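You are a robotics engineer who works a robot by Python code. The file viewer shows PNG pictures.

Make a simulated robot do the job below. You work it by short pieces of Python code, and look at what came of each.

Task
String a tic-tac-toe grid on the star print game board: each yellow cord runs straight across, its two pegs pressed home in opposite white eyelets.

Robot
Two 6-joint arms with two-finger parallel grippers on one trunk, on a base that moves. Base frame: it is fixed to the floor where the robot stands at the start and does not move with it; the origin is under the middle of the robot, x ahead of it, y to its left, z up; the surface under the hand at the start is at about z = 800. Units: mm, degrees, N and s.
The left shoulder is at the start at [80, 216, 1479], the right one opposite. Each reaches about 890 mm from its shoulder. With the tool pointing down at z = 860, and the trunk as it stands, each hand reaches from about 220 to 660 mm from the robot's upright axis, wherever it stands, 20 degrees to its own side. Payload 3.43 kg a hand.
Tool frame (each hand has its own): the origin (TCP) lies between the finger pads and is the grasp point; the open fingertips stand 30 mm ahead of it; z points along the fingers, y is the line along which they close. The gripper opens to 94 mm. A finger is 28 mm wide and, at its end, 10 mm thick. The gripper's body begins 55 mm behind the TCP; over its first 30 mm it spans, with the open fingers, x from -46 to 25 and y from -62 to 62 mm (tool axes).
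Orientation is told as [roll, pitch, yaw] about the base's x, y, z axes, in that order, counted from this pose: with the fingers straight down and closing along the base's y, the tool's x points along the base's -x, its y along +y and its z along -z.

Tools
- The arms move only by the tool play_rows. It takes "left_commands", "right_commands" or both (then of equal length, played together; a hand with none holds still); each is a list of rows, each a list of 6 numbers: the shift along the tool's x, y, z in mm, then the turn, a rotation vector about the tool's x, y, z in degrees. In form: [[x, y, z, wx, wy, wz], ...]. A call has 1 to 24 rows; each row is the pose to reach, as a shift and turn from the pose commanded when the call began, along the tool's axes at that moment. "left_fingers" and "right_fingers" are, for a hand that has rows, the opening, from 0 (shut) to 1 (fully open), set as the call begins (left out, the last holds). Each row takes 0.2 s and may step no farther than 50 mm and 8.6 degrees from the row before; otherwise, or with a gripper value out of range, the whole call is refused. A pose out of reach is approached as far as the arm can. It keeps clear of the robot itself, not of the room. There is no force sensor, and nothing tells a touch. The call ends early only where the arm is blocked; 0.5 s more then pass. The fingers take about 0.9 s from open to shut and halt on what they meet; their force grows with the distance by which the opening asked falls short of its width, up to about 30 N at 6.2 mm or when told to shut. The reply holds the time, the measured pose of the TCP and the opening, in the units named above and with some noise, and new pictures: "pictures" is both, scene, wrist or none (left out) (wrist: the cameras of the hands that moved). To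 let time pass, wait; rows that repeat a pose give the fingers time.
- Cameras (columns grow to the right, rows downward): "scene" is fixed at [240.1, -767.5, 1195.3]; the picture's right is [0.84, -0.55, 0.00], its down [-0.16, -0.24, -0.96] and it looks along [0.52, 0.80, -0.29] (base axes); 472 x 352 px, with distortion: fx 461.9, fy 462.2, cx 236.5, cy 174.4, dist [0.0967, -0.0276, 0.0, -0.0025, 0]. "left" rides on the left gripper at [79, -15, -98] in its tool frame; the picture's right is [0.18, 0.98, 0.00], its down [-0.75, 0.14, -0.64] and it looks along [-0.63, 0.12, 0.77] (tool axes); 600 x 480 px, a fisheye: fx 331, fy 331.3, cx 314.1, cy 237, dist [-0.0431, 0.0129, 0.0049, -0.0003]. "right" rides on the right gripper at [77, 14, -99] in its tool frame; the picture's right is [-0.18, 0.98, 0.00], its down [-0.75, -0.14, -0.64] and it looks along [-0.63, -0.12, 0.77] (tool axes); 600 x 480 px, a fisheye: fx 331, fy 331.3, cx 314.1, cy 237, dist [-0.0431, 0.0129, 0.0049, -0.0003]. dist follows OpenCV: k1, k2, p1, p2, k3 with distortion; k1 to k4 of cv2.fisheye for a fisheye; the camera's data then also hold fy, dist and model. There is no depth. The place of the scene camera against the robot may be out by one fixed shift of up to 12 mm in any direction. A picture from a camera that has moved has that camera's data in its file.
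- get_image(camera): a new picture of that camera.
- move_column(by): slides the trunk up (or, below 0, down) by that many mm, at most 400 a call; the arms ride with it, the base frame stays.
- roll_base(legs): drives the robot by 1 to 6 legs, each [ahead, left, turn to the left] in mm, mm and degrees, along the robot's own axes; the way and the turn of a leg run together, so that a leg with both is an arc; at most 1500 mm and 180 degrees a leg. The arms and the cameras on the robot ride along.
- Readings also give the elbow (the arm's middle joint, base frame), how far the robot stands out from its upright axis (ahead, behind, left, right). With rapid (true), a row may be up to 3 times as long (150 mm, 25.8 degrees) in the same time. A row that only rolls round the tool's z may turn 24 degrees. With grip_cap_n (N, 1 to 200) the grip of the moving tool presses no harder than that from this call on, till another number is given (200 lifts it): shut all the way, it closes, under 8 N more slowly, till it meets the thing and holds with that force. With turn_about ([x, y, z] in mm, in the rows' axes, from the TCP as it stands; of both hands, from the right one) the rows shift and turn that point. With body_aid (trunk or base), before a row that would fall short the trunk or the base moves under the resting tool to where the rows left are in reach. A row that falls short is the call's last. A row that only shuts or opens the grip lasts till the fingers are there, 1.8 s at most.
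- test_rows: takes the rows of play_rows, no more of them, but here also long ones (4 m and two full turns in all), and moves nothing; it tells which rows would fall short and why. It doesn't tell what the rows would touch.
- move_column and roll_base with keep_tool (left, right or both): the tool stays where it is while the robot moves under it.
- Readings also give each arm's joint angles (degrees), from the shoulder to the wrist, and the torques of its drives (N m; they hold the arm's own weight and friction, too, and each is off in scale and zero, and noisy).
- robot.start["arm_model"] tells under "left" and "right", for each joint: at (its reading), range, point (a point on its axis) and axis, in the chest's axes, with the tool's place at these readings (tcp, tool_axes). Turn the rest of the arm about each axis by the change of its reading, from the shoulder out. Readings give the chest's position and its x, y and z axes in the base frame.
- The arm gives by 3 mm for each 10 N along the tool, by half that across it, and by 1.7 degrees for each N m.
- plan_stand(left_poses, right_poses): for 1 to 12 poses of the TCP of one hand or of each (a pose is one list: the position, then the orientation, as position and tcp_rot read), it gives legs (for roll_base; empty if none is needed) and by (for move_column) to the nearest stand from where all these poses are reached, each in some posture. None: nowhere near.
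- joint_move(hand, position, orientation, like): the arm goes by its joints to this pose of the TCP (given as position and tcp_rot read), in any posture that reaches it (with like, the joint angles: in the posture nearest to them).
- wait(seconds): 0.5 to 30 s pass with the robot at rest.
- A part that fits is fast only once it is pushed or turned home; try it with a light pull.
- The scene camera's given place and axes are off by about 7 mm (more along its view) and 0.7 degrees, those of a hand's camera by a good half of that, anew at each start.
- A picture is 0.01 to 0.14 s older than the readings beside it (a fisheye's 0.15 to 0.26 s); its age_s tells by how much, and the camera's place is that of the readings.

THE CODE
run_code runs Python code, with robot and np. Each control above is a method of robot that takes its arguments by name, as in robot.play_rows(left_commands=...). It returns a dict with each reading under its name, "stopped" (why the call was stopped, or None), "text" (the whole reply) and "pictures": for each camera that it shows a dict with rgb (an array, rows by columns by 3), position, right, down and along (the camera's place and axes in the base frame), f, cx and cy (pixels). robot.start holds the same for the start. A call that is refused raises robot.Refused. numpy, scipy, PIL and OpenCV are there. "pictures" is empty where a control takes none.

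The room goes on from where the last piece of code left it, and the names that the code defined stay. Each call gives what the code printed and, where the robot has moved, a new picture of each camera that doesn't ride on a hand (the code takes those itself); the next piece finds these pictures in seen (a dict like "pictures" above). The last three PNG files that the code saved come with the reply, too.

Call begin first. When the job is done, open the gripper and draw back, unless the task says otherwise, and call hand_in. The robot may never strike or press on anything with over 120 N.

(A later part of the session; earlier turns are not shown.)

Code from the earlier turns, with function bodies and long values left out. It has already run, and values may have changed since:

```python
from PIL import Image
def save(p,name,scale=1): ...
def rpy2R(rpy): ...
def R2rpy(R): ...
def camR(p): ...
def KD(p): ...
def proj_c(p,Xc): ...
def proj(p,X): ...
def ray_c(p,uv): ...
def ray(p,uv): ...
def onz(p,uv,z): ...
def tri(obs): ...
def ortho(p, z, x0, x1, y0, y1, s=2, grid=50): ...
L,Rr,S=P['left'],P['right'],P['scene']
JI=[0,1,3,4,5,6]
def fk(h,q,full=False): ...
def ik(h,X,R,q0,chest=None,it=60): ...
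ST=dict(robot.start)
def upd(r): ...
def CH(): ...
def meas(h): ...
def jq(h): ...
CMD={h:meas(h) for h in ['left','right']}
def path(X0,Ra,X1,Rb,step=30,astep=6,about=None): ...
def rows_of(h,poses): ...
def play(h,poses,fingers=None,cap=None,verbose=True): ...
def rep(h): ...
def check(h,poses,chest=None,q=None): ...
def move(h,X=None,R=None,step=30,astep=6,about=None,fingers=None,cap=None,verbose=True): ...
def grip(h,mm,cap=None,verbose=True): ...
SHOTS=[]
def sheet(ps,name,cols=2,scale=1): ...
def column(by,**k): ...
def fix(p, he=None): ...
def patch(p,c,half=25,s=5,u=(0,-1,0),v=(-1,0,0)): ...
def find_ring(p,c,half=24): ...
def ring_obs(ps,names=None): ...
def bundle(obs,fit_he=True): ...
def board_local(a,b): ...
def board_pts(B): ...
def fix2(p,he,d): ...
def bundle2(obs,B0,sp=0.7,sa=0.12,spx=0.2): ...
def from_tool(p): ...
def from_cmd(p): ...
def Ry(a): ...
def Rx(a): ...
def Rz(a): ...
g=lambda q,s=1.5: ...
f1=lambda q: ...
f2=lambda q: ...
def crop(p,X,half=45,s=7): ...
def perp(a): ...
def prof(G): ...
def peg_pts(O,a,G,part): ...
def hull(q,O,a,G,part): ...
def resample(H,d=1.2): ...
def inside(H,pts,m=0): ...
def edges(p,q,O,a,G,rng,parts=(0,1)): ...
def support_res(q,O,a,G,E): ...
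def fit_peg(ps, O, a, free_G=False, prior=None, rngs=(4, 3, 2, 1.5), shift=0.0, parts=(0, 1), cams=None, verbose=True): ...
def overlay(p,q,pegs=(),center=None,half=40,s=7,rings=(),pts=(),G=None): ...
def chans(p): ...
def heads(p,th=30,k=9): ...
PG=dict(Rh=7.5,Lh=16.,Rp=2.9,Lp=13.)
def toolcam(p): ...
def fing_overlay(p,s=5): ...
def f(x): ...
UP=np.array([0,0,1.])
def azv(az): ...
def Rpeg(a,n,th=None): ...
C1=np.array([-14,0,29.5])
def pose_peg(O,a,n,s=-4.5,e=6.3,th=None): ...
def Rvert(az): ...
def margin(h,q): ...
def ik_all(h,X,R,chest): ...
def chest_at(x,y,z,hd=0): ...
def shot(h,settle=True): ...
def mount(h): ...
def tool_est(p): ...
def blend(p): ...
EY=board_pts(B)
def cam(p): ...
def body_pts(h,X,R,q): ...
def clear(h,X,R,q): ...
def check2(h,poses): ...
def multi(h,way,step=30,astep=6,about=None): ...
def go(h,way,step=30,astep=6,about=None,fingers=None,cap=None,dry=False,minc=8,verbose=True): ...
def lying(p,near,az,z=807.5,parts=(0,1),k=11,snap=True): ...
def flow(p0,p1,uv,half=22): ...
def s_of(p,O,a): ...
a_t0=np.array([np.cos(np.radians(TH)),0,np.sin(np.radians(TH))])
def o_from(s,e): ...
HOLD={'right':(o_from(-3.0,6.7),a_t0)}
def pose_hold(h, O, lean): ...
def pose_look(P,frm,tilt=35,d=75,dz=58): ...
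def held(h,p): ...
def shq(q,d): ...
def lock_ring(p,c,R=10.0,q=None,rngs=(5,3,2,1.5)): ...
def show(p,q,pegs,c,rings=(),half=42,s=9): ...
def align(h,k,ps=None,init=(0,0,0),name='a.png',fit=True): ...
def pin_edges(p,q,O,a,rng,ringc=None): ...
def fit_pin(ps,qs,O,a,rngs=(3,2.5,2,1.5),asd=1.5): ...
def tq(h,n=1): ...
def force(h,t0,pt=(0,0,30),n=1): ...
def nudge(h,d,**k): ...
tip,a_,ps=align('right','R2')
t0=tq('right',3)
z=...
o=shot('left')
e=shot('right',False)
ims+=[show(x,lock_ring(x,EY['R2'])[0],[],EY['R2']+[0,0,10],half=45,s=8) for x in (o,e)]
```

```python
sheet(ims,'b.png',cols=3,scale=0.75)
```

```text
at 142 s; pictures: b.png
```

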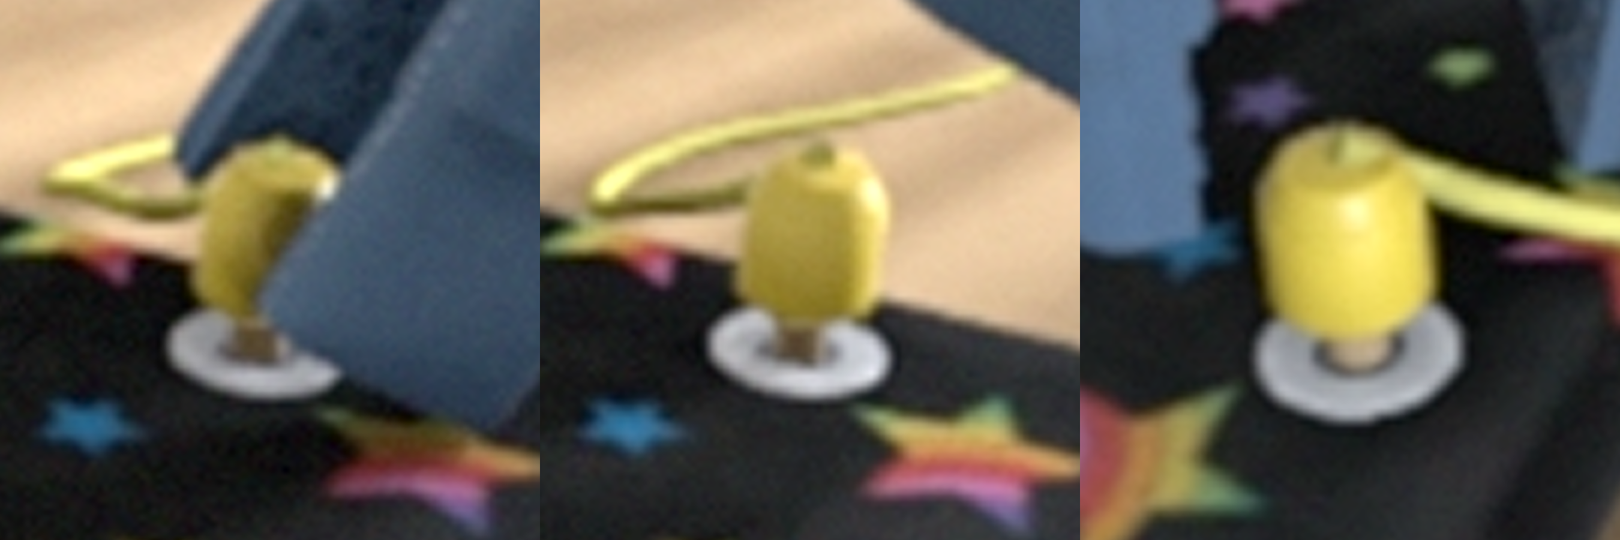

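```python
def standing(ps,k,h0,name=None):
    qs=[lock_ring(p,EY[k])[0] for p in ps]
    O,a,_,_=fit_peg(ps,EY[k]+[0,0,h0],-UP,cams=qs,parts=(0,),rngs=(4,3,2,1.5),prior=lambda o,aa:[aa[0]*40,aa[1]*40],verbose=False)
    print(k,'shoulder rel. eyelet',O-EY[k],'tilt %.1f'%np.degrees(np.arccos(-a[2])))
    if name: sheet([show(p,q,[(O,a)],EY[k]+[0,0,8],[EY[k]],half=36,s=8) for p,q in zip(ps,qs)],name,cols=len(ps))
    return O,a
Os,as_=standing([e,o],'R2',7,'b.png')
go('left',[pose_look(EY['R2'],112,38,d=110,dz=52)])
way=[(EY['R2']+[0,0,85],Rvert(250)),(EY['R2']+[0,0,75],Rvert(-65))]
go('right',way,dry=True); go('right',way,fingers=32/94)
e=shot('right'); o=shot('left',False); sheet([e,o],'a.png',scale=1.5)
```

```text
R2 shoulder rel. eyelet [ 0.05 -0.08  5.99] tilt 0.1
left t 142.9 pos [693.1 101.4 880.4] rpy [0.0, -37.9, -68.0] err [-0.15  1.13 -0.5 ] aerr [ 0.09  0.04 -0.  ] w 93.9 q [ -3  16  83  34 -82 -64]
right {'q': [-19, 38, 58, 0, -97, -96], 'err': 0.0, 'margin': 16.6, 'jump': 6, 'table': 130, 'board': 108, 'wall': 115, 'side': 491}
right t 146.4 pos [733.   -3.2 905.2] rpy [0.0, 0.3, 115.2] err [-1.45 -1.48  1.3 ] aerr [-0.27 -0.13  0.2 ] w 31.5 q [-19  38  59   0 -97 -96]
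at 147 s; pictures: scene, b.png, a.png
```

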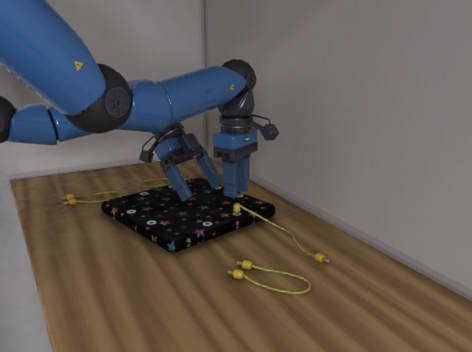

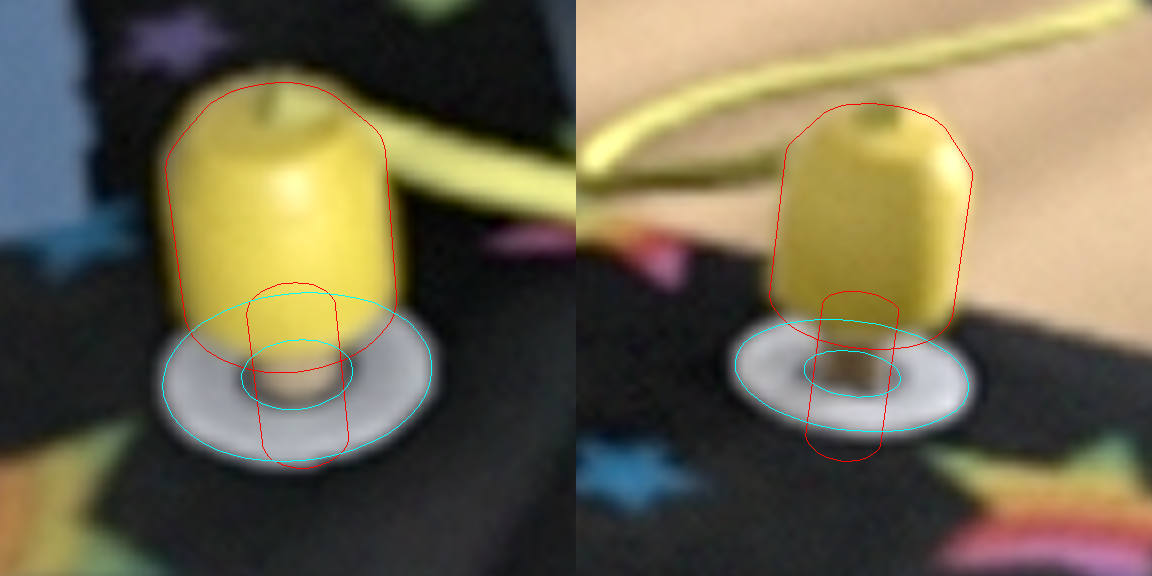

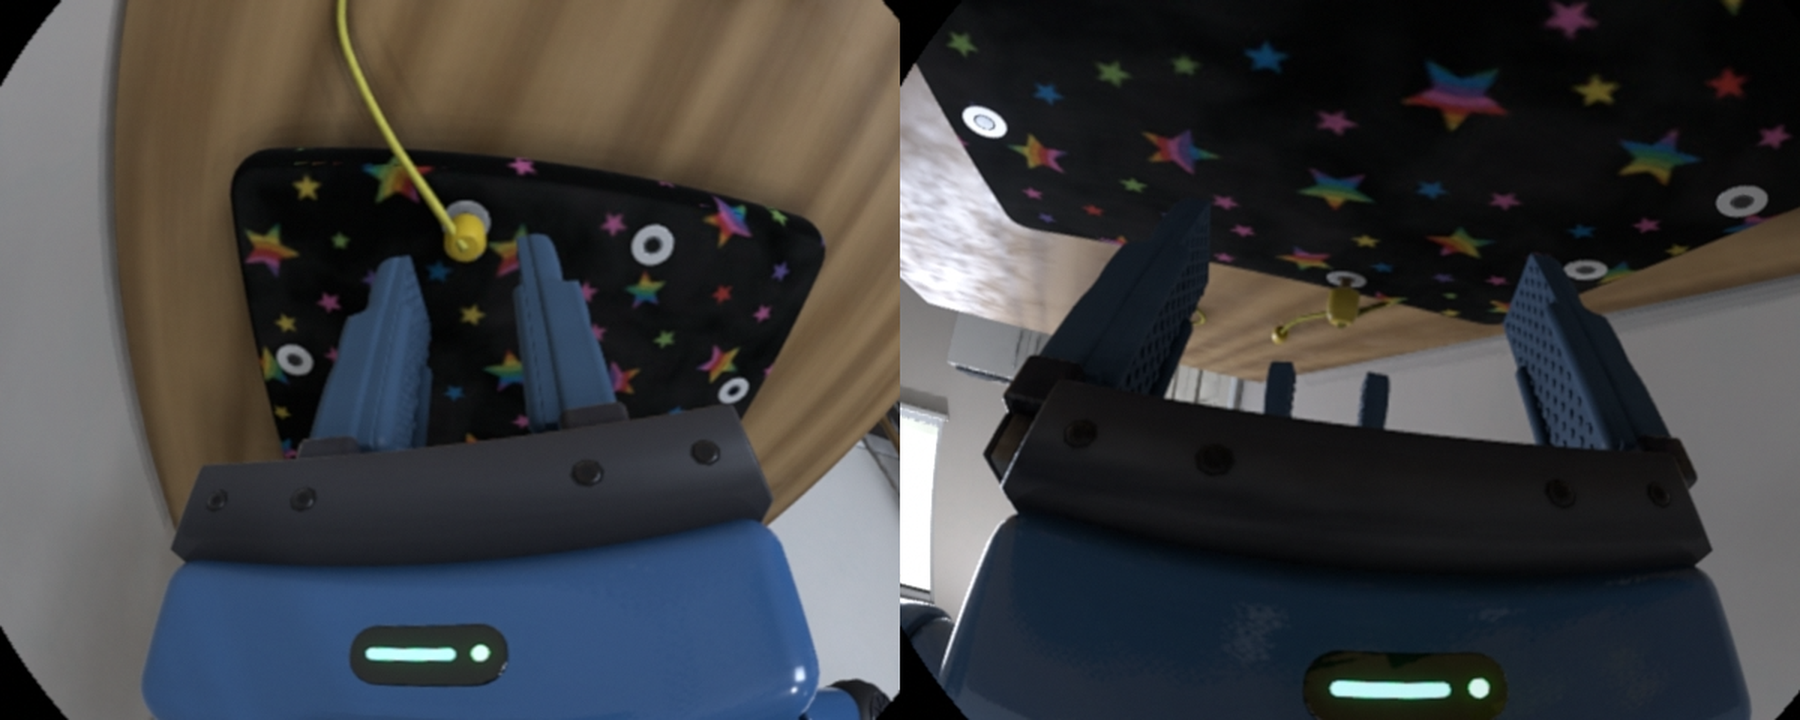

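```python
def ring_err(p,k):
    # true tool place relative to the eyelet (x,y), from the ring in this hand's picture
    q0=cam(p); q,d,n=lock_ring(p,EY[k]); Xs=onz(q0,proj(q,EY[k]),EY[k][2]); return tool_est(p)[0]-Xs,n
go('right',[(EY['R2']+[1.3,1,62],Rvert(-48))]); e=shot('right'); d,n=ring_err(e,'R2'); print(d,n)
nudge('right',[-d[0],-d[1],39.5-d[2]],step=8); e=shot('right'); o=shot('left',False); d,n=ring_err(e,'R2'); print(d,n)
sheet([show(x,lock_ring(x,EY['R2'])[0],[],EY['R2']+[0,0,10],half=50,s=8) for x in (e,o)],'a.png')
```

```text
right t 147.8 pos [733.1  -0.9 891.7] rpy [0.2, 0.0, 131.9] err [-2.65 -0.18  0.8 ] aerr [-0.13  0.15 -0.1 ] w 31.5 q [ -19   38   56    0  -95 -113]
[-0.95  0.98 62.95] 34
[ 0.17  0.38 39.57] 33
at 150 s; pictures: scene, a.png
```

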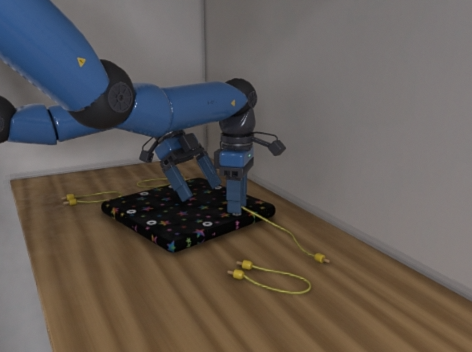

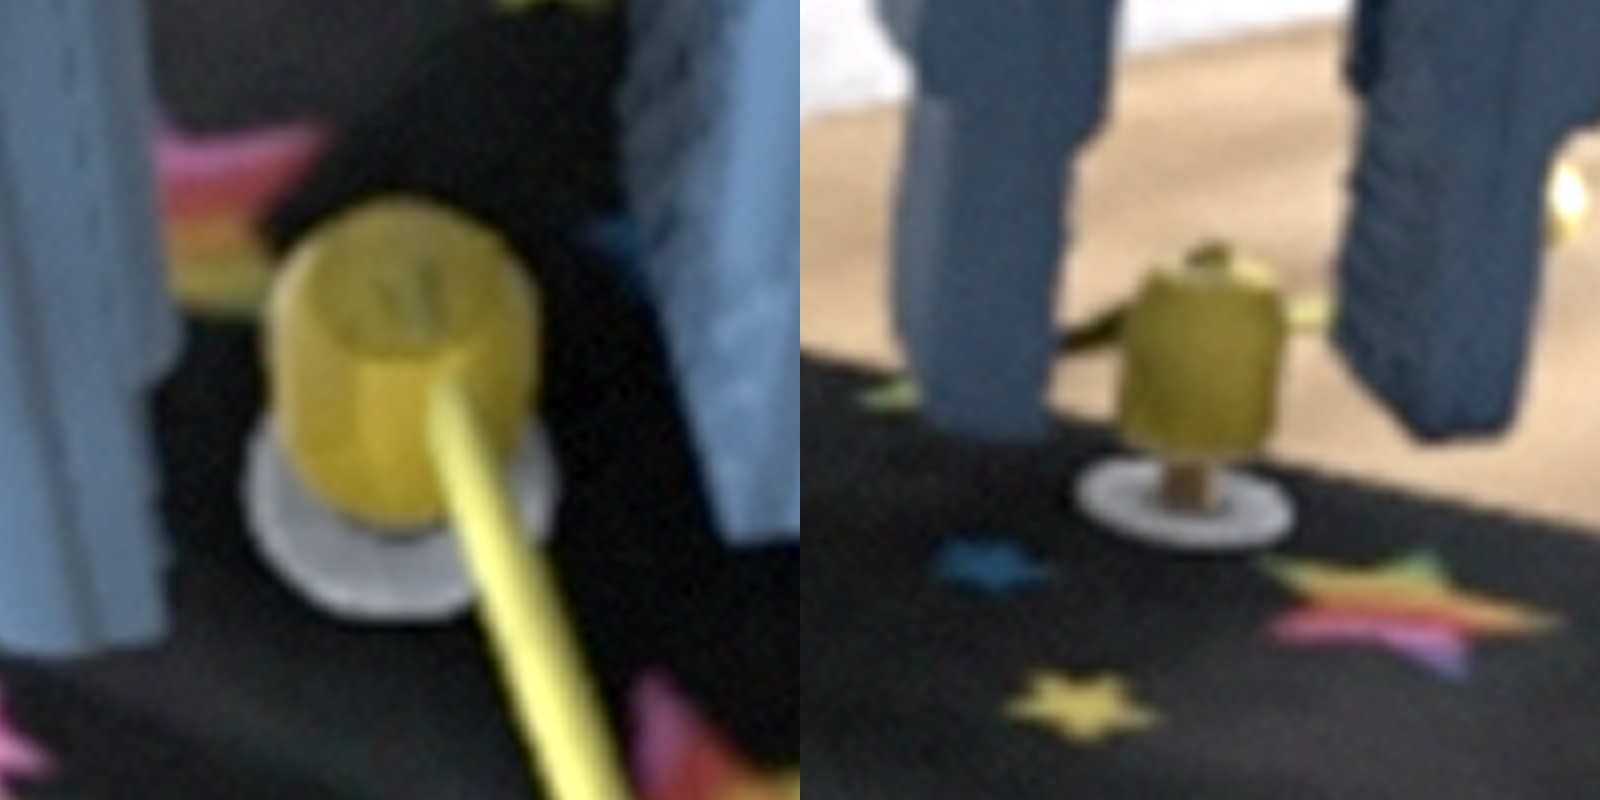

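```python
t0=tq('right',3); grip('right',0,cap=200); print(force('right',t0,n=2)); ims=[]; zc=0
for i in range(9):
    nudge('right',[0,0,-1.5]); zc+=1.5; F=force('right',t0,n=2); print('down %.1f'%zc,'F',F,'z',meas('right')[0][2],ST['right_width'])
    o=shot('left',False); ims.append(show(o,lock_ring(o,EY['R2'])[0],[],EY['R2']+[0,0,8],half=28,s=7))
    if F[2]>20: break
sheet(ims,'a.png',cols=3)
```

```text
right t 151.6 pos [736.4  -0.6 867.4] rpy [0.2, 0.0, 131.8] err [-0.31  1.1  -0.05] aerr [-0.13  0.15 -0.2 ] w 13.3 q [ -19   39   50    0  -90 -113]
[-0.13  0.12 -0.31]
down 1.5 F [-0.6  -0.21  2.17] z 867.0 13.3
down 3.0 F [-1.48 -0.36  3.89] z 867.1 13.3
down 4.5 F [-1.72 -0.62  4.9 ] z 866.7 13.3
down 6.0 F [-0.89  0.39  6.16] z 866.2 13.3
down 7.5 F [-0.2   0.87  4.56] z 862.4 13.3
down 9.0 F [-1.18 -0.33  5.64] z 861.2 13.3
down 10.5 F [-2.17 -0.94  8.94] z 861.2 13.3
down 12.0 F [-3.01 -1.3  10.9 ] z 861.2 13.3
down 13.5 F [-3.92 -1.88 14.53] z 861.1 13.3
at 161 s; pictures: scene, a.png
```

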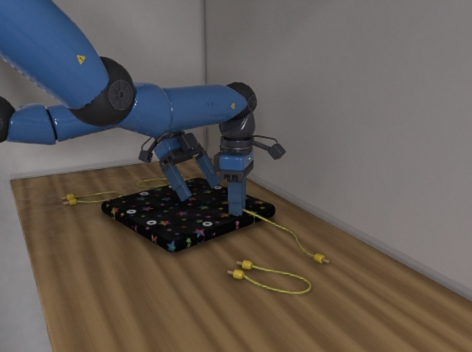

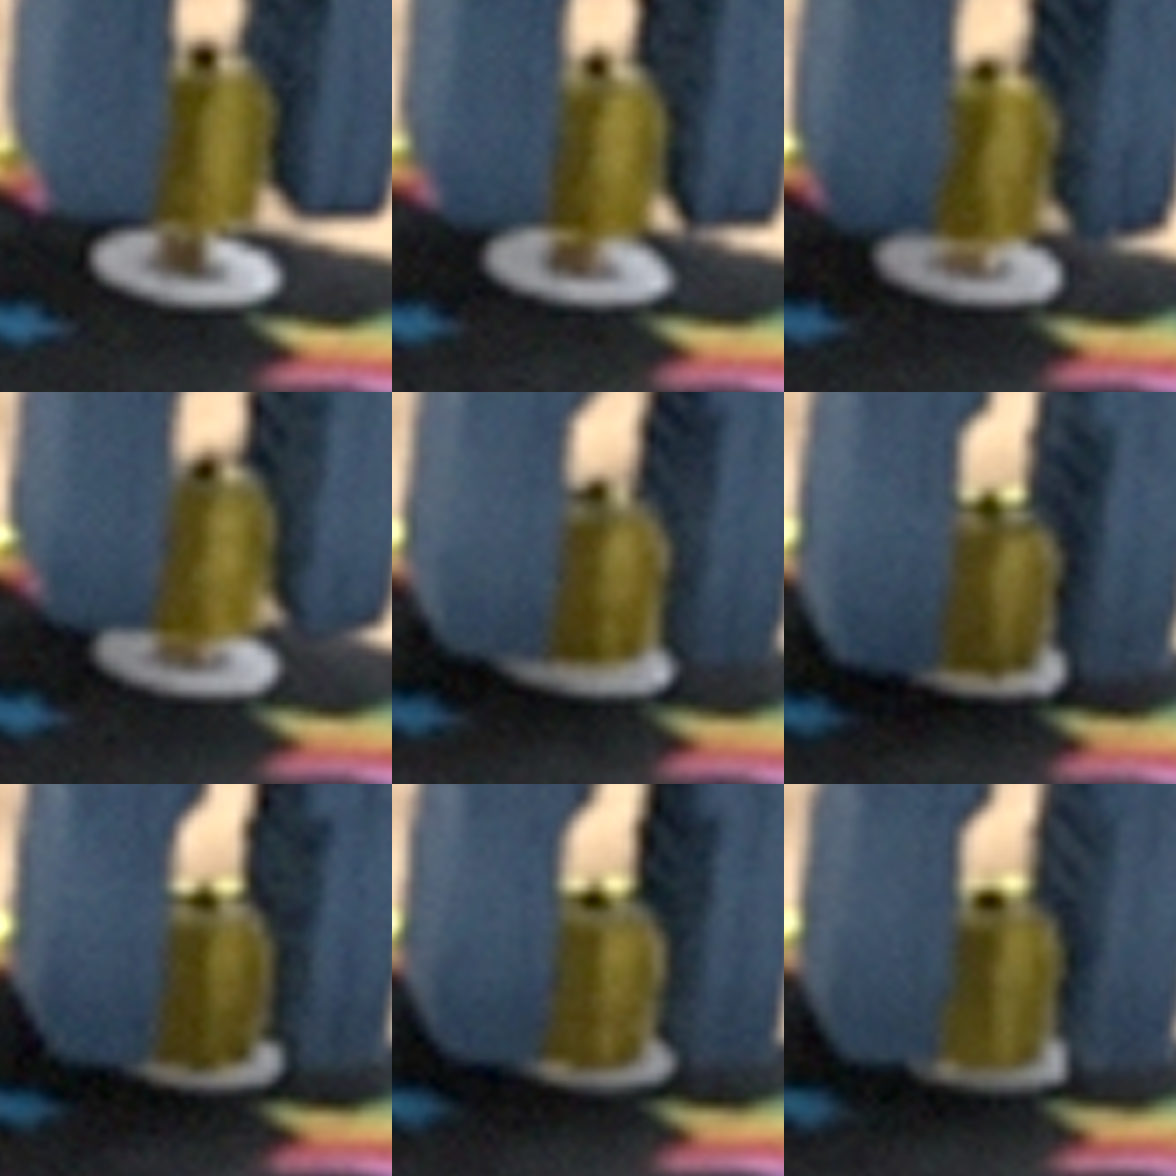

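```python
nudge('right',[0,0,-2]); print('F',force('right',t0,n=2),meas('right')[0][2]); zc+=2
for d in (5,3,1.5,1.0,1.0):
    nudge('right',[0,0,d]); zc-=d; print('down %.1f'%zc,'F',force('right',t0,n=2),'z',meas('right')[0][2])
nudge('right',[0,0,-2]); grip('right',30); nudge('right',[0,0,35],step=12)
e=shot('right'); o=shot('left',False); standing([e,o],'R2',0,'a.png')
```

```text
F [-3.99 -2.05 16.42] 860.6
down 10.5 F [-3.89 -0.4   7.33] z 860.6
down 7.5 F [-1.93  1.3  -1.45] z 860.6
down 6.0 F [-1.57  1.97 -4.32] z 860.6
down 5.0 F [-1.55  2.29 -5.04] z 860.8
down 4.0 F [-0.84  1.3  -5.88] z 862.7
right t 167.9 pos [735.3  -1.3 862.9] rpy [0.3, -0.1, 131.8] err [-1.41  0.4   1.45] aerr [-0.13  0.29 -0.2 ] w 30.3 q [ -19   40   49    0  -89 -113]
R2 shoulder rel. eyelet [0.02 0.41 2.58] tilt 6.5
at 169 s; pictures: scene, a.png
```

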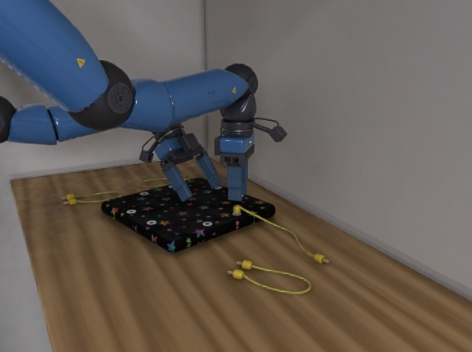

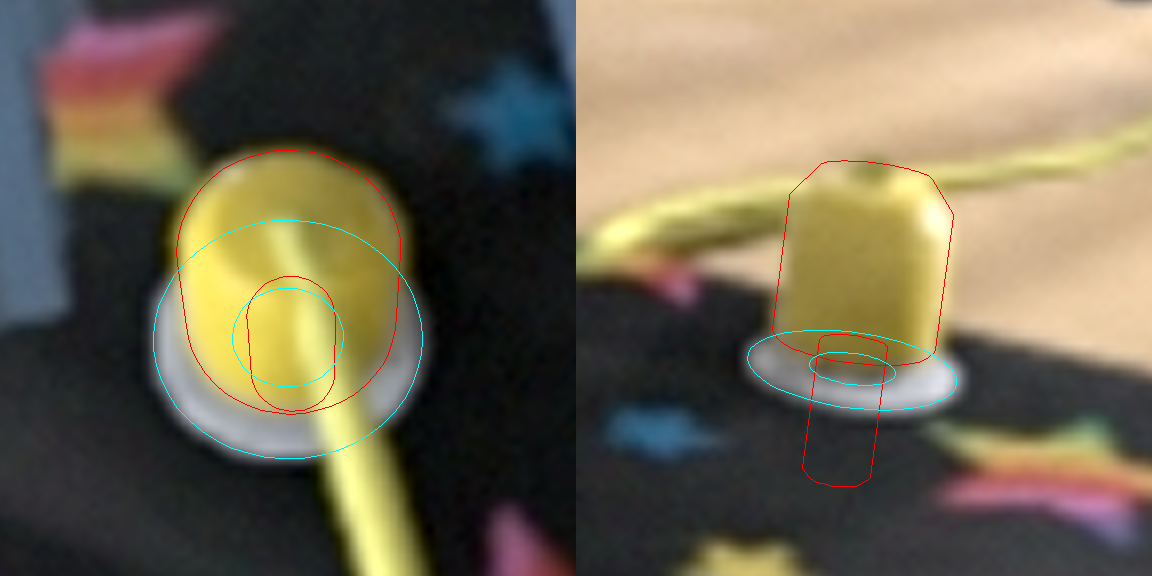

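```python
def press(h,k,az,h0,obs=True,Fmax=14,opening=30):
    # hand is upright above the peg; h0 = height of the peg's shoulder over the ring
    e=shot(h); d,n=ring_err(e,k); print('centre',d,n)
    nudge(h,[-d[0],-d[1],33.5+h0-d[2]],step=8); e=shot(h); d,n=ring_err(e,k); print('centre',d,n)
    if np.hypot(d[0],d[1])>2.5: raise RuntimeError('not centred')
    if np.hypot(d[0],d[1])>0.6: nudge(h,[-d[0],-d[1],0])
    t0=tq(h,2); grip(h,0,cap=200,verbose=False); print('width',ST[h+'_width'],'z',meas(h)[0][2]); zc=0; z0=meas(h)[0][2]
    while zc<h0+11:
        nudge(h,[0,0,-2]); zc+=2; F=force(h,t0,n=2); print(' down %.0f'%zc,'F',F,'moved %.1f'%(z0-meas(h)[0][2]))
        if F[2]>Fmax and zc>h0+5: break
    back=zc-(z0-meas(h)[0][2])-2.5
    nudge(h,[0,0,max(back,0.5)]); print(' eased F',force(h,t0,n=2),'moved %.1f'%(z0-meas(h)[0][2]))
    grip(h,opening,verbose=False); nudge(h,[0,0,35],step=12)
press('right','R2',-48,2.3)
e=shot('right'); o=shot('left',False); standing([e,o],'R2',0,'a.png')
```

```text
centre [ 1.23 -0.33 67.67] 32
centre [-0.93 -0.06 36.77] 33
width 13.5 z 865.0
 down 2 F [-0.95 -0.2   2.64] moved -1.1
 down 4 F [-1.49 -0.5   5.03] moved 0.4
 down 6 F [-1.94 -0.62  6.82] moved 3.5
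 down 8 F [-0.79 -2.02  9.4 ] moved 3.6
 down 10 F [-0.7  -1.5  12.56] moved 3.6
 down 12 F [-2.1  -2.81 13.72] moved 2.9
 down 14 F [-2.56 -3.06 15.94] moved 6.1
 eased F [-0.22 -0.85  5.96] moved 6.1
R2 shoulder rel. eyelet [0.11 0.11 1.23] tilt 5.6
at 183 s; pictures: scene, a.png
```

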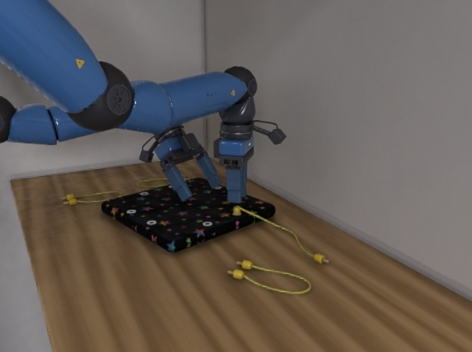

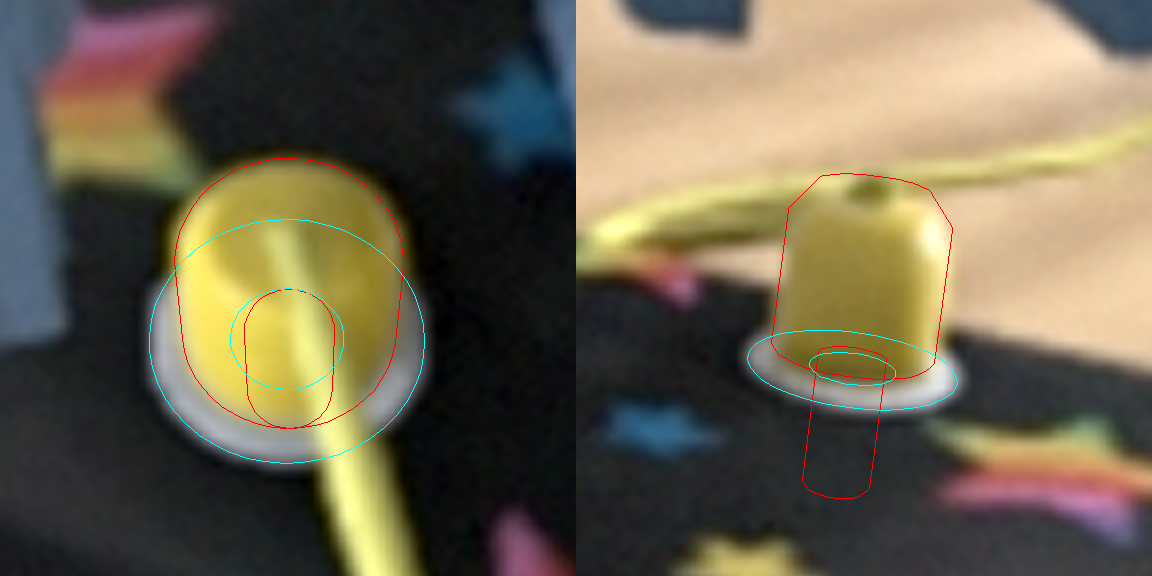

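```python
ls=[p for p in SHOTS if p['h']=='left'][-3:]
uv=np.round(proj(cam(ls[-1]),EY['R2']+[0,0,8])); ims=[]
for p in ls:
    im=crop(p,uv,24,12)[0].astype(float); im=(255*np.clip(im/np.percentile(im,99),0,1)**0.75).astype(np.uint8)[::-1,::-1].copy()
    for y in range(0,576,48): im[y,::4]=(255,0,0)
    ims.append(im)
sheet(ims,'a.png',cols=3)
```

```text
at 183 s; pictures: a.png
```

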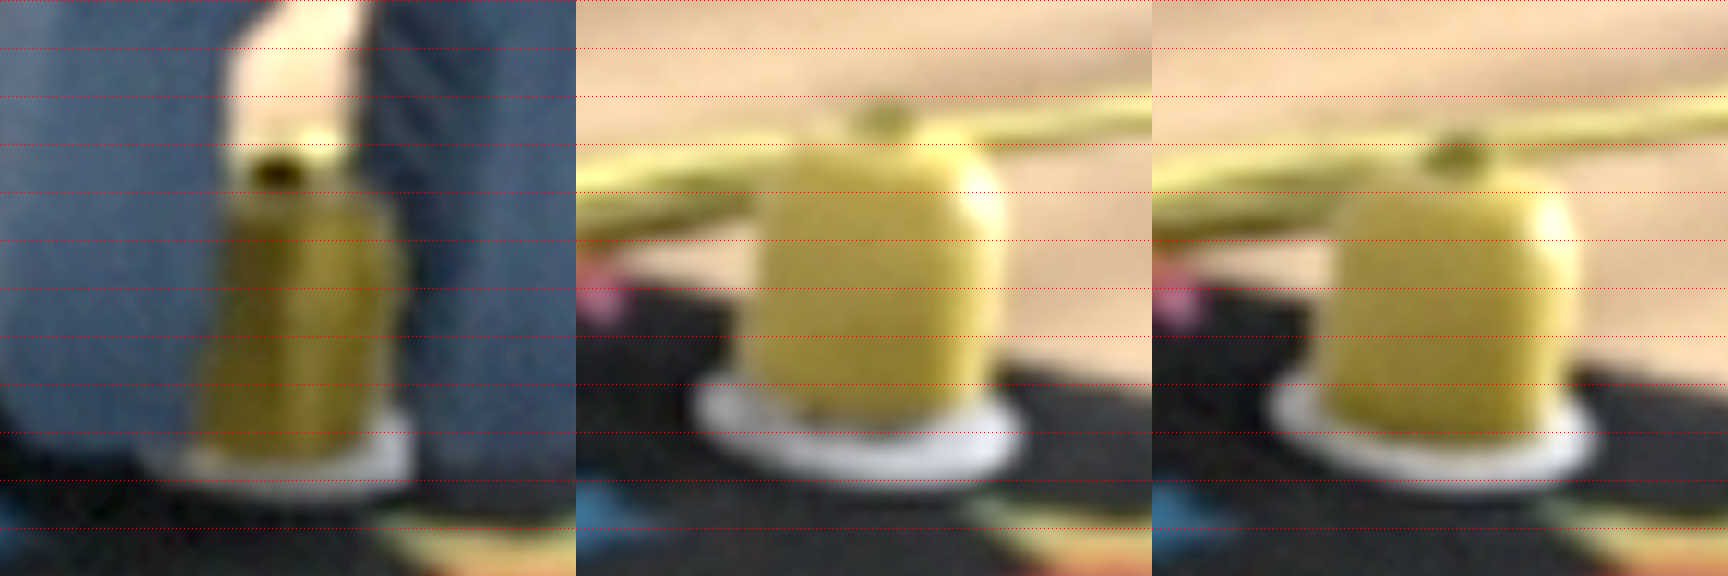

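```python
def strip(ls,k,name='a.png',half=24,s=12):
    uv=np.round(proj(cam(ls[-1]),EY[k]+[0,0,8])); ims=[]
    for p in ls:
        im=crop(p,uv,half,s)[0].astype(float); im=(255*np.clip(im/np.percentile(im,99),0,1)**0.75).astype(np.uint8)[::-1,::-1].copy()
        for y in range(0,im.shape[0],4*s): im[y,::4]=(255,0,0)
        ims.append(im)
    sheet(ims,name,cols=min(len(ls),3))
e=shot('right'); d,n=ring_err(e,'R2'); print(d)
nudge('right',[-d[0],-d[1],49-d[2]],step=8,fingers=4/94,cap=200); t0=tq('right',3); ls=[ls[-1]]
for i in range(8):
    nudge('right',[0,0,-2]); F=force('right',t0,n=2); print(i,F,meas('right')[0][2])
    if F[2]>17: break
ls.append(shot('left',False)); nudge('right',[0,0,30],step=8); ls.append(shot('left')); strip(ls,'R2')
```

```text
[ 0.48  0.03 63.25]
0 [-0.13  0.14  0.75] 875.9
1 [-0.11  0.09  1.  ] 874.4
2 [-0.74 -0.38  4.07] 874.3
3 [-1.87 -1.    7.63] 874.2
4 [-3.3  -1.72 11.66] 874.2
5 [-4.24 -2.21 15.77] 874.1
6 [-3.95 -2.57 18.1 ] 874.1
at 194 s; pictures: scene, a.png
```

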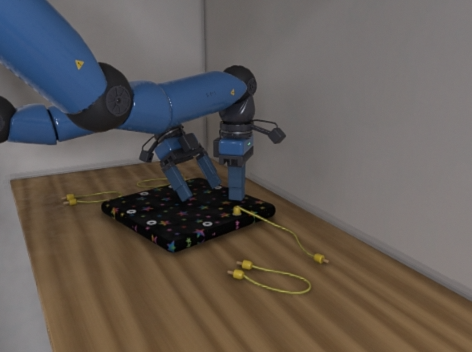

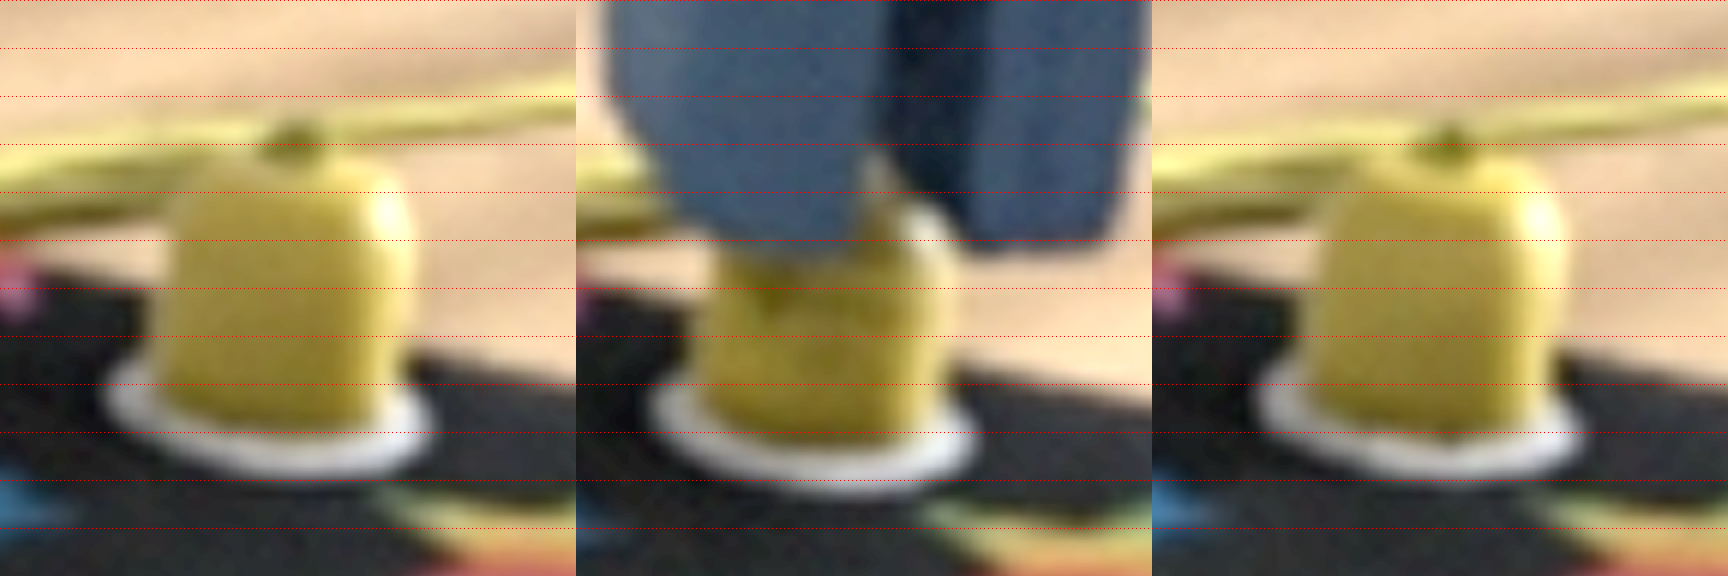

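```python
print(onz(S,[322,259],807.5))
go('left',[(np.array([640,300,950.]),rpy2R([0,-30,-50]))])
go('right',[(CMD['right'][0]+[0,0,30],CMD['right'][1]),(np.array([740,-170,920.]),Ry(-10)@Rvert(-60))],fingers=1)
e=shot('right'); save(e,'a.png',1.5); print([(np.round(h[0]).tolist(),onz(cam(e),h[0],807.5).round(1).tolist()) for h in heads(e)])
```

```text
[ 778.25 -221.29  807.5 ]
left t 196.3 pos [641.4 300.2 949.5] rpy [-0.2, -30.0, -50.1] err [ 1.4  0.2 -0.5] aerr [-0.11  0.13 -0.2 ] w 93.9 q [  19   11  105   29 -103  -60]
right t 198.3 pos [ 738.5 -171.4  921.5] rpy [-8.5, 4.9, 119.8] err [-1.5 -1.4  1.5] aerr [-0.02  0.2   0.16] w 93.8 q [  -2   27   80    0  -98 -118]
[([317.0, 61.0], [771.9, -215.7, 807.5]), ([490.0, 187.0], [617.7, -186.4, 807.5])]
at 199 s; pictures: scene, a.png
```

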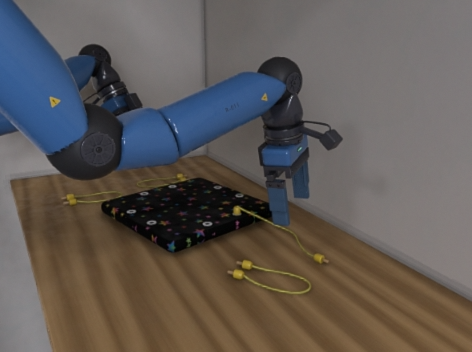

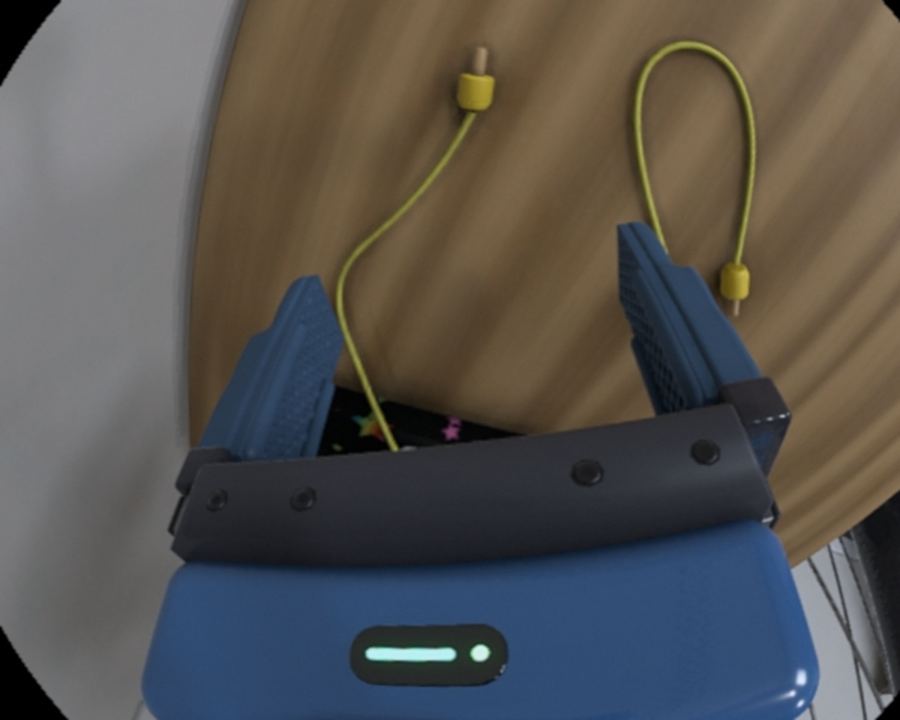

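```python
Ob,ab,azb=lying(e,[772,-216],-72)
Image.fromarray(overlay(e,cam(e),[(Ob,ab)],half=40,s=7)).save('a.png')
X,R=pose_peg(Ob,ab,UP)
for z in (1370,1320,1270):
    s=ik_all('right',X,R,chest_at(112,30,z)); print(z,[(np.round(q[JI]).astype(int).tolist(),int(margin('right',q))) for q in s[:2]])
go('right',[(X+[0,0,50],R),(X,R)],dry=True)
```

```text
lying O [ 774.58 -223.91  807.5 ] az -73.2
1370 []
1320 [([-17, 40, 30, 117, 81, 108], 18), ([-17, 40, 30, -63, -81, -72], 18)]
1270 [([-17, 34, 50, -62, -88, -85], 27), ([-17, 34, 50, 118, 88, 95], 27)]
right {'q': [-17, 50, 2, -66, -72, -56], 'err': 22.6, 'margin': -10.0, 'jump': 28, 'table': 13, 'board': 35, 'wall': 94, 'side': 527}
at 199 s; pictures: a.png
```

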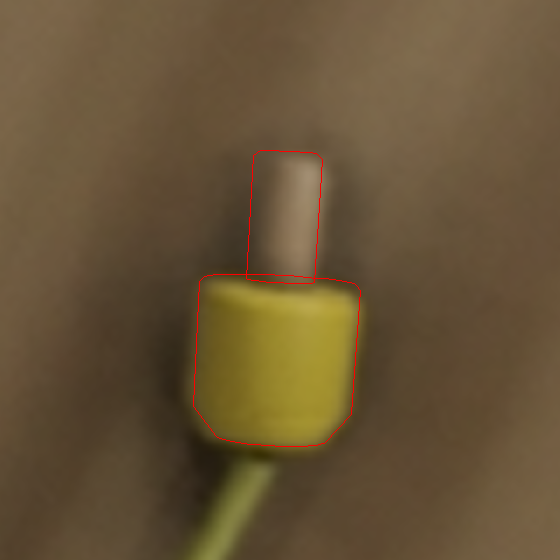

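```python
go('right',[(X+[-10,0,135],R)],dry=True); go('right',[(X+[-10,0,135],R)],fingers=40/94)
nudge('left',[0,0,25]); column(-60)
go('right',[(X+[0,0,14],R)],step=15,fingers=27/94); e=shot('right')
Ob,ab,azb=lying(e,Ob-8*ab,azb); print(tool_est(e)[0]-CMD['right'][0])
Image.fromarray(overlay(e,cam(e),[(Ob,ab)],half=70,s=6)).save('a.png')
```

```text
right {'q': [-17, 31, 62, -62, -92, -92], 'err': 0.0, 'margin': 18.6, 'jump': 6, 'table': 148, 'board': 151, 'wall': 104, 'side': 527}
right t 201.4 pos [ 755.8 -197.4  963.7] rpy [0.3, 61.9, 107.1] err [-0.89  0.35  1.29] aerr [0.05 0.16 0.06] w 40.3 q [-18  31  62 -62 -92 -93]
None [111.0, 29.7, 1308.6] [640.3, 300.5, 912.8] [754.5, -197.4, 905.1] [297.3, 281.8, 963.4] [396.8, -120.5, 1018.4] [684.0, 387.0, 406.0, 337.0]
left t 203.2 pos [640.3 300.5 912.8] rpy [-0.1, -30.1, -50.2] err [ 0.3  0.5 -2.2] aerr [-0.13  0.   -0.25] w 93.9 q [  19   12  108   29 -107  -58]
right t 203.2 pos [ 754.5 -197.4  905.1] rpy [0.3, 61.9, 107.2] err [-2.19  0.35  2.69] aerr [0.05 0.16 0.16] w 40.3 q [-18  31  63 -62 -92 -93]
right t 204.7 pos [ 766.  -198.6  843.8] rpy [0.3, 62.0, 107.2] err [-0.69 -0.85  2.39] aerr [-0.04  0.13  0.16] w 27.6 q [-17  36  43 -62 -85 -80]
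lying O [ 774.15 -223.18  807.5 ] az -73.8
[-0.77 -1.23  2.13]
at 205 s; pictures: scene, a.png
```

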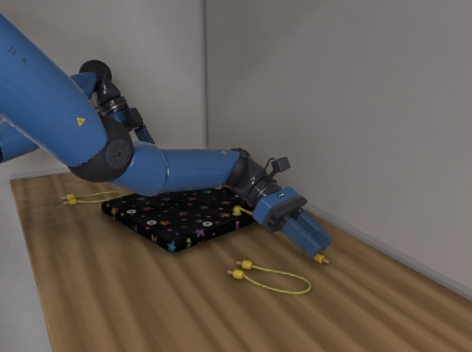

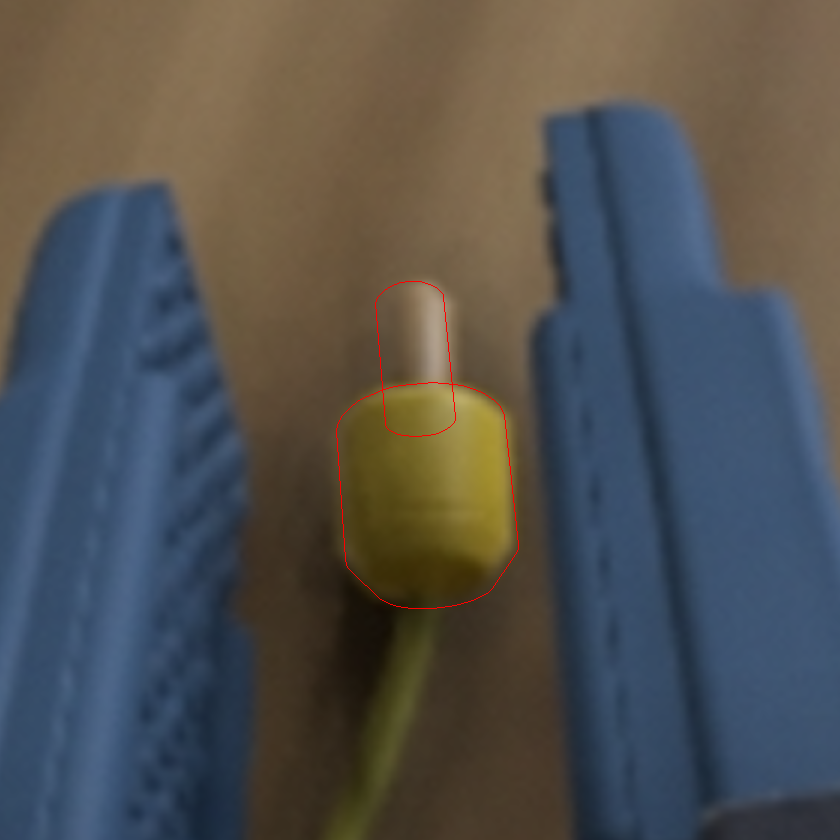

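```python
def pick(h,O,a,e,s_want=-3.5):
    zt=O[2]-7.5; X,R=pose_peg(O,a,UP,s=s_want,e=7.5); off=CMD[h][0]-tool_est(e)[0]; X=X+off*[1,1,0.6]
    go(h,[(X+[0,0,4],R)],step=5,verbose=False,minc=5); p=shot(h); az=np.degrees(np.arctan2(a[1],a[0]))
    # relative correction from the picture
    O2,_,_=lying(p,O-8*a,az,z=O[2],snap=False); Xw,_=pose_peg(O2,a,UP,s=s_want,e=7.5); d=(Xw-tool_est(p)[0])*[1,1,0]; print('correct',d)
    nudge(h,d+[0,0,-1],minc=5); t0=tq(h,3)
    for i in range(7):
        nudge(h,[0,0,-1],minc=3); F=force(h,t0,n=2); c1z=(meas(h)[0]+meas(h)[1]@C1)[2]-zt; print('  Fz %.1f corner %.1f'%(F[2],c1z))
        if F[2]>1.6 and c1z<3: break
    else: raise RuntimeError('no touch')
    nudge(h,[0,0,0.7+0.25*F[2]],minc=3); p=shot(h)
    grip(h,0,cap=25,verbose=False); p2=shot(h); nudge(h,[0,0,25],step=8,minc=3); p3=shot(h); print('width',ST[h+'_width'])
    HOLD[h]=(o_from(s_want,6.8),a_t0)
    sheet([overlay(x,toolcam(x),[HOLD[h]],half=48,s=6) for x in (p,p2,p3)],'a.png',cols=3)
pick('right',Ob,azv(-73.3),e)
```

```text
lying O [ 773.99 -222.87  807.5 ] az -73.6
correct [ 0.36  0.18 -0.  ]
  Fz -0.3 corner 1.8
  Fz -0.2 corner -0.4
  Fz 0.8 corner -0.4
  Fz 3.2 corner -0.5
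width 13.6
at 216 s; pictures: scene, a.png
```

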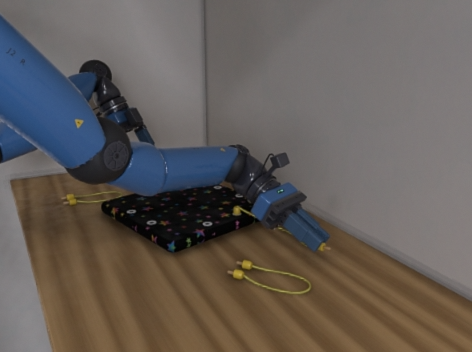

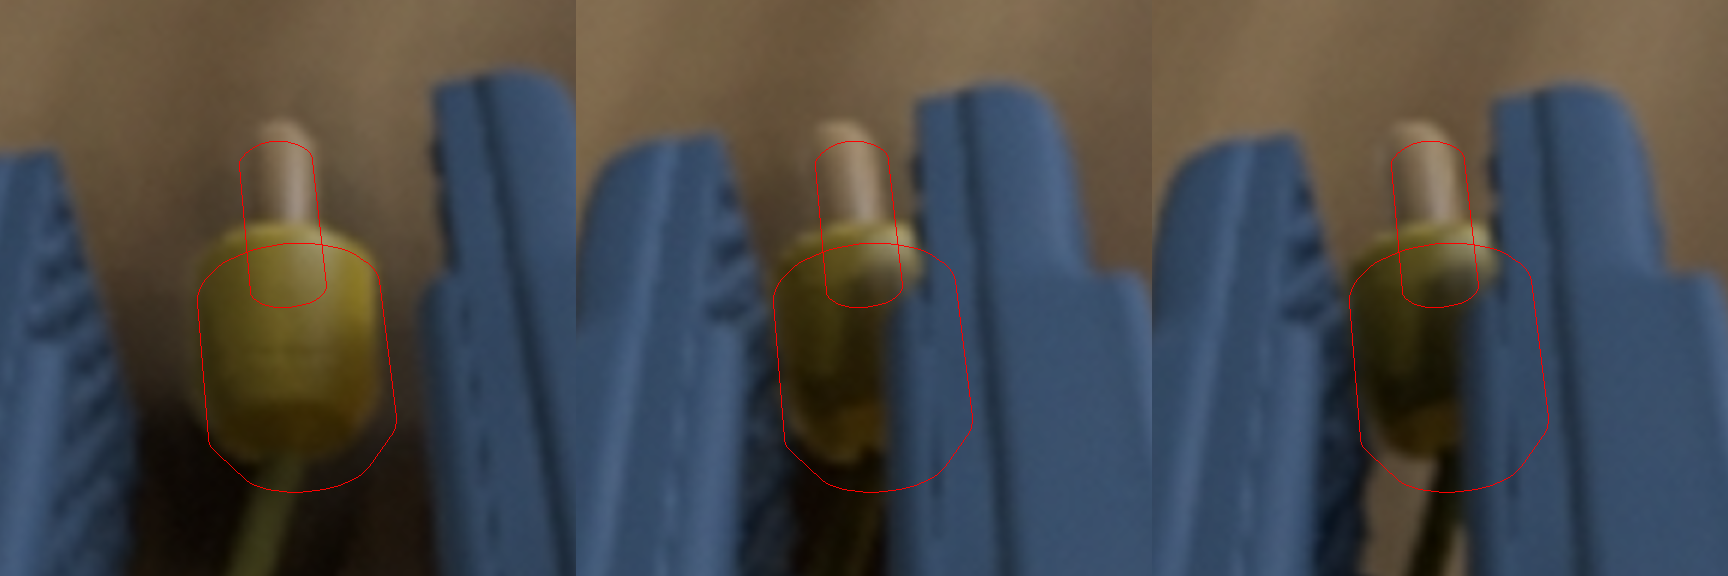

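```python
def refit_hold(h,p):
    q=toolcam(p); o,a=HOLD[h]; best=None
    for ds in np.arange(-4,4.01,0.5):
        E=pin_edges(p,q,o+ds*a,a,1.5); 
        Pp=np.array([e[1] for e in E]); ax=proj(q,o+20*a)-proj(q,o); ax/=np.linalg.norm(ax)
        Et=[e for e in E if e[2]@ax>0.7]
        if len(Et)>=3:
            sc=sum(e[3] for e in Et); r=np.mean(support_res(q,o+ds*a,a,PG,[(1,e[1],e[2],1) for e in Et]))
            if best is None or sc-abs(r)*2>best[0]: best=(sc-abs(r)*2,ds-r/1.9)
    print('shift along pin %.1f'%best[1]); HOLD[h]=(o+best[1]*a,a); return overlay(p,q,[HOLD[h]],half=48,s=6)
Image.fromarray(refit_hold('right',SHOTS[-1])).save('a.png')
def span(h,ps,anchor):
    o,a=HOLD[h]; return max(np.linalg.norm(X+R@(o-16*a)-(EY[anchor]+[0,0,16.5])) for X,R in ps)
Xc,Rc=CMD['right']; h='right'
way=[(Xc+[0,15,40],Rc),pose_hold(h,[725,-130,930],245),pose_hold(h,[700,-10,985],205),pose_hold(h,[690,110,950],180),pose_hold(h,EY['L2']+[3,-20,40],168)]
print(go(h,way,dry=True,about=HOLD[h][0]),span(h,multi(h,way,about=HOLD[h][0]),'R2'))
wl=[(np.array([640,390,930.]),rpy2R([0,-30,-70])),pose_look(EY['L2'],92,33,d=130,dz=62)]
go('left',wl,dry=True); go('left',wl+[pose_look(EY['L2'],92,33,d=85,dz=55)],dry=True)
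```

```text
shift along pin 2.0
right {'q': [-47, 40, 60, -24, -86, 58], 'err': 0.0, 'margin': 2.3, 'jump': 10, 'table': 56, 'board': 66, 'wall': 94, 'side': 274}
True 223.29890177242217
left {'q': [25, 33, 69, 33, -113, -102], 'err': 18.3, 'margin': 0.0, 'jump': 7, 'table': 84, 'board': 152, 'wall': 200, 'side': 25}
left {'q': [21, 30, 73, 34, -112, -98], 'err': 18.3, 'margin': 0.0, 'jump': 7, 'table': 84, 'board': 133, 'wall': 194, 'side': 25}
at 216 s; pictures: a.png
```

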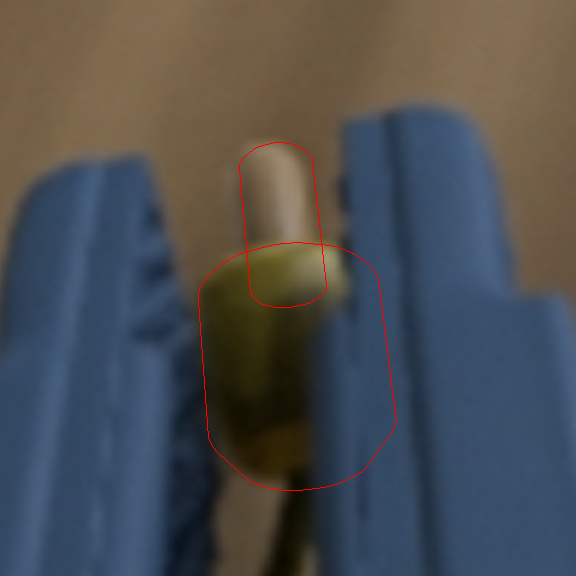

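```python
column(40)
Xc,Rc=CMD['right']
way=[pose_hold(h,[725,-130,925],245),pose_hold(h,[700,-10,980],205),pose_hold(h,[690,110,950],180),pose_hold(h,EY['L2']+[3,-20,40],168)]
wl=[(np.array([645,370,930.]),rpy2R([0,-32,-60]))]
ok=go(h,way,dry=True,about=HOLD[h][0]); ok2=go('left',wl+[pose_look(EY['L2'],103,33,d=88,dz=55)],dry=True)
if ok and ok2:
    go('left',wl); go(h,way,about=HOLD[h][0],step=20); e=shot(h); go('left',[pose_look(EY['L2'],103,33,d=88,dz=55)]); o=shot('left')
    sheet([np.ascontiguousarray(x['rgb'][::-1,::-1]) for x in (e,o)],'a.png',scale=1.5)
```

```text
None [111.0, 29.8, 1349.6] [639.3, 299.7, 952.9] [766.0, -197.1, 891.4] [294.4, 278.7, 1004.8] [422.9, -114.7, 1077.2] [691.0, 387.0, 406.0, 337.0]
left t 217.6 pos [639.3 299.7 952.9] rpy [-0.3, -29.9, -50.2] err [-0.7 -0.3 -2.1] aerr [-0.09  0.26 -0.35] w 93.9 q [  19   12  108   29 -106  -58]
right t 217.6 pos [ 766.  -197.1  891.4] rpy [0.2, 62.0, 107.2] err [-1.54 -1.16  0.98] aerr [-0.03  0.09  0.32] w 13.6 q [-17  35  45 -62 -86 -82]
right {'q': [-47, 40, 53, -24, -79, 61], 'err': 0.0, 'margin': 8.8, 'jump': 11, 'table': 86, 'board': 94, 'wall': 94, 'side': 274}
left {'q': [22, 23, 78, 34, -104, -91], 'err': 0.0, 'margin': 6.8, 'jump': 6, 'table': 98, 'board': 136, 'wall': 212, 'side': 49}
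left t 218.6 pos [644.2 367.5 928.6] rpy [-0.1, -32.2, -60.2] err [-0.8 -2.5 -1.4] aerr [-0.22 -0.03 -0.25] w 93.9 q [  29   18   95   34 -108  -77]
right t 227.7 pos [677.4 219.8 898.7] rpy [-0.2, -28.0, -11.7] err [-2.94  0.53  1.2 ] aerr [-0.17  0.04  0.21] w 13.6 q [-47  40  54 -24 -80  60]
left t 229.2 pos [677.4 318.5 881.9] rpy [-0.1, -32.9, -77.0] err [ 0.87 -2.47 -2.  ] aerr [ 0.08  0.1  -0.05] w 93.9 q [  22   23   77   34 -104  -91]
at 230 s; pictures: scene, a.png
```

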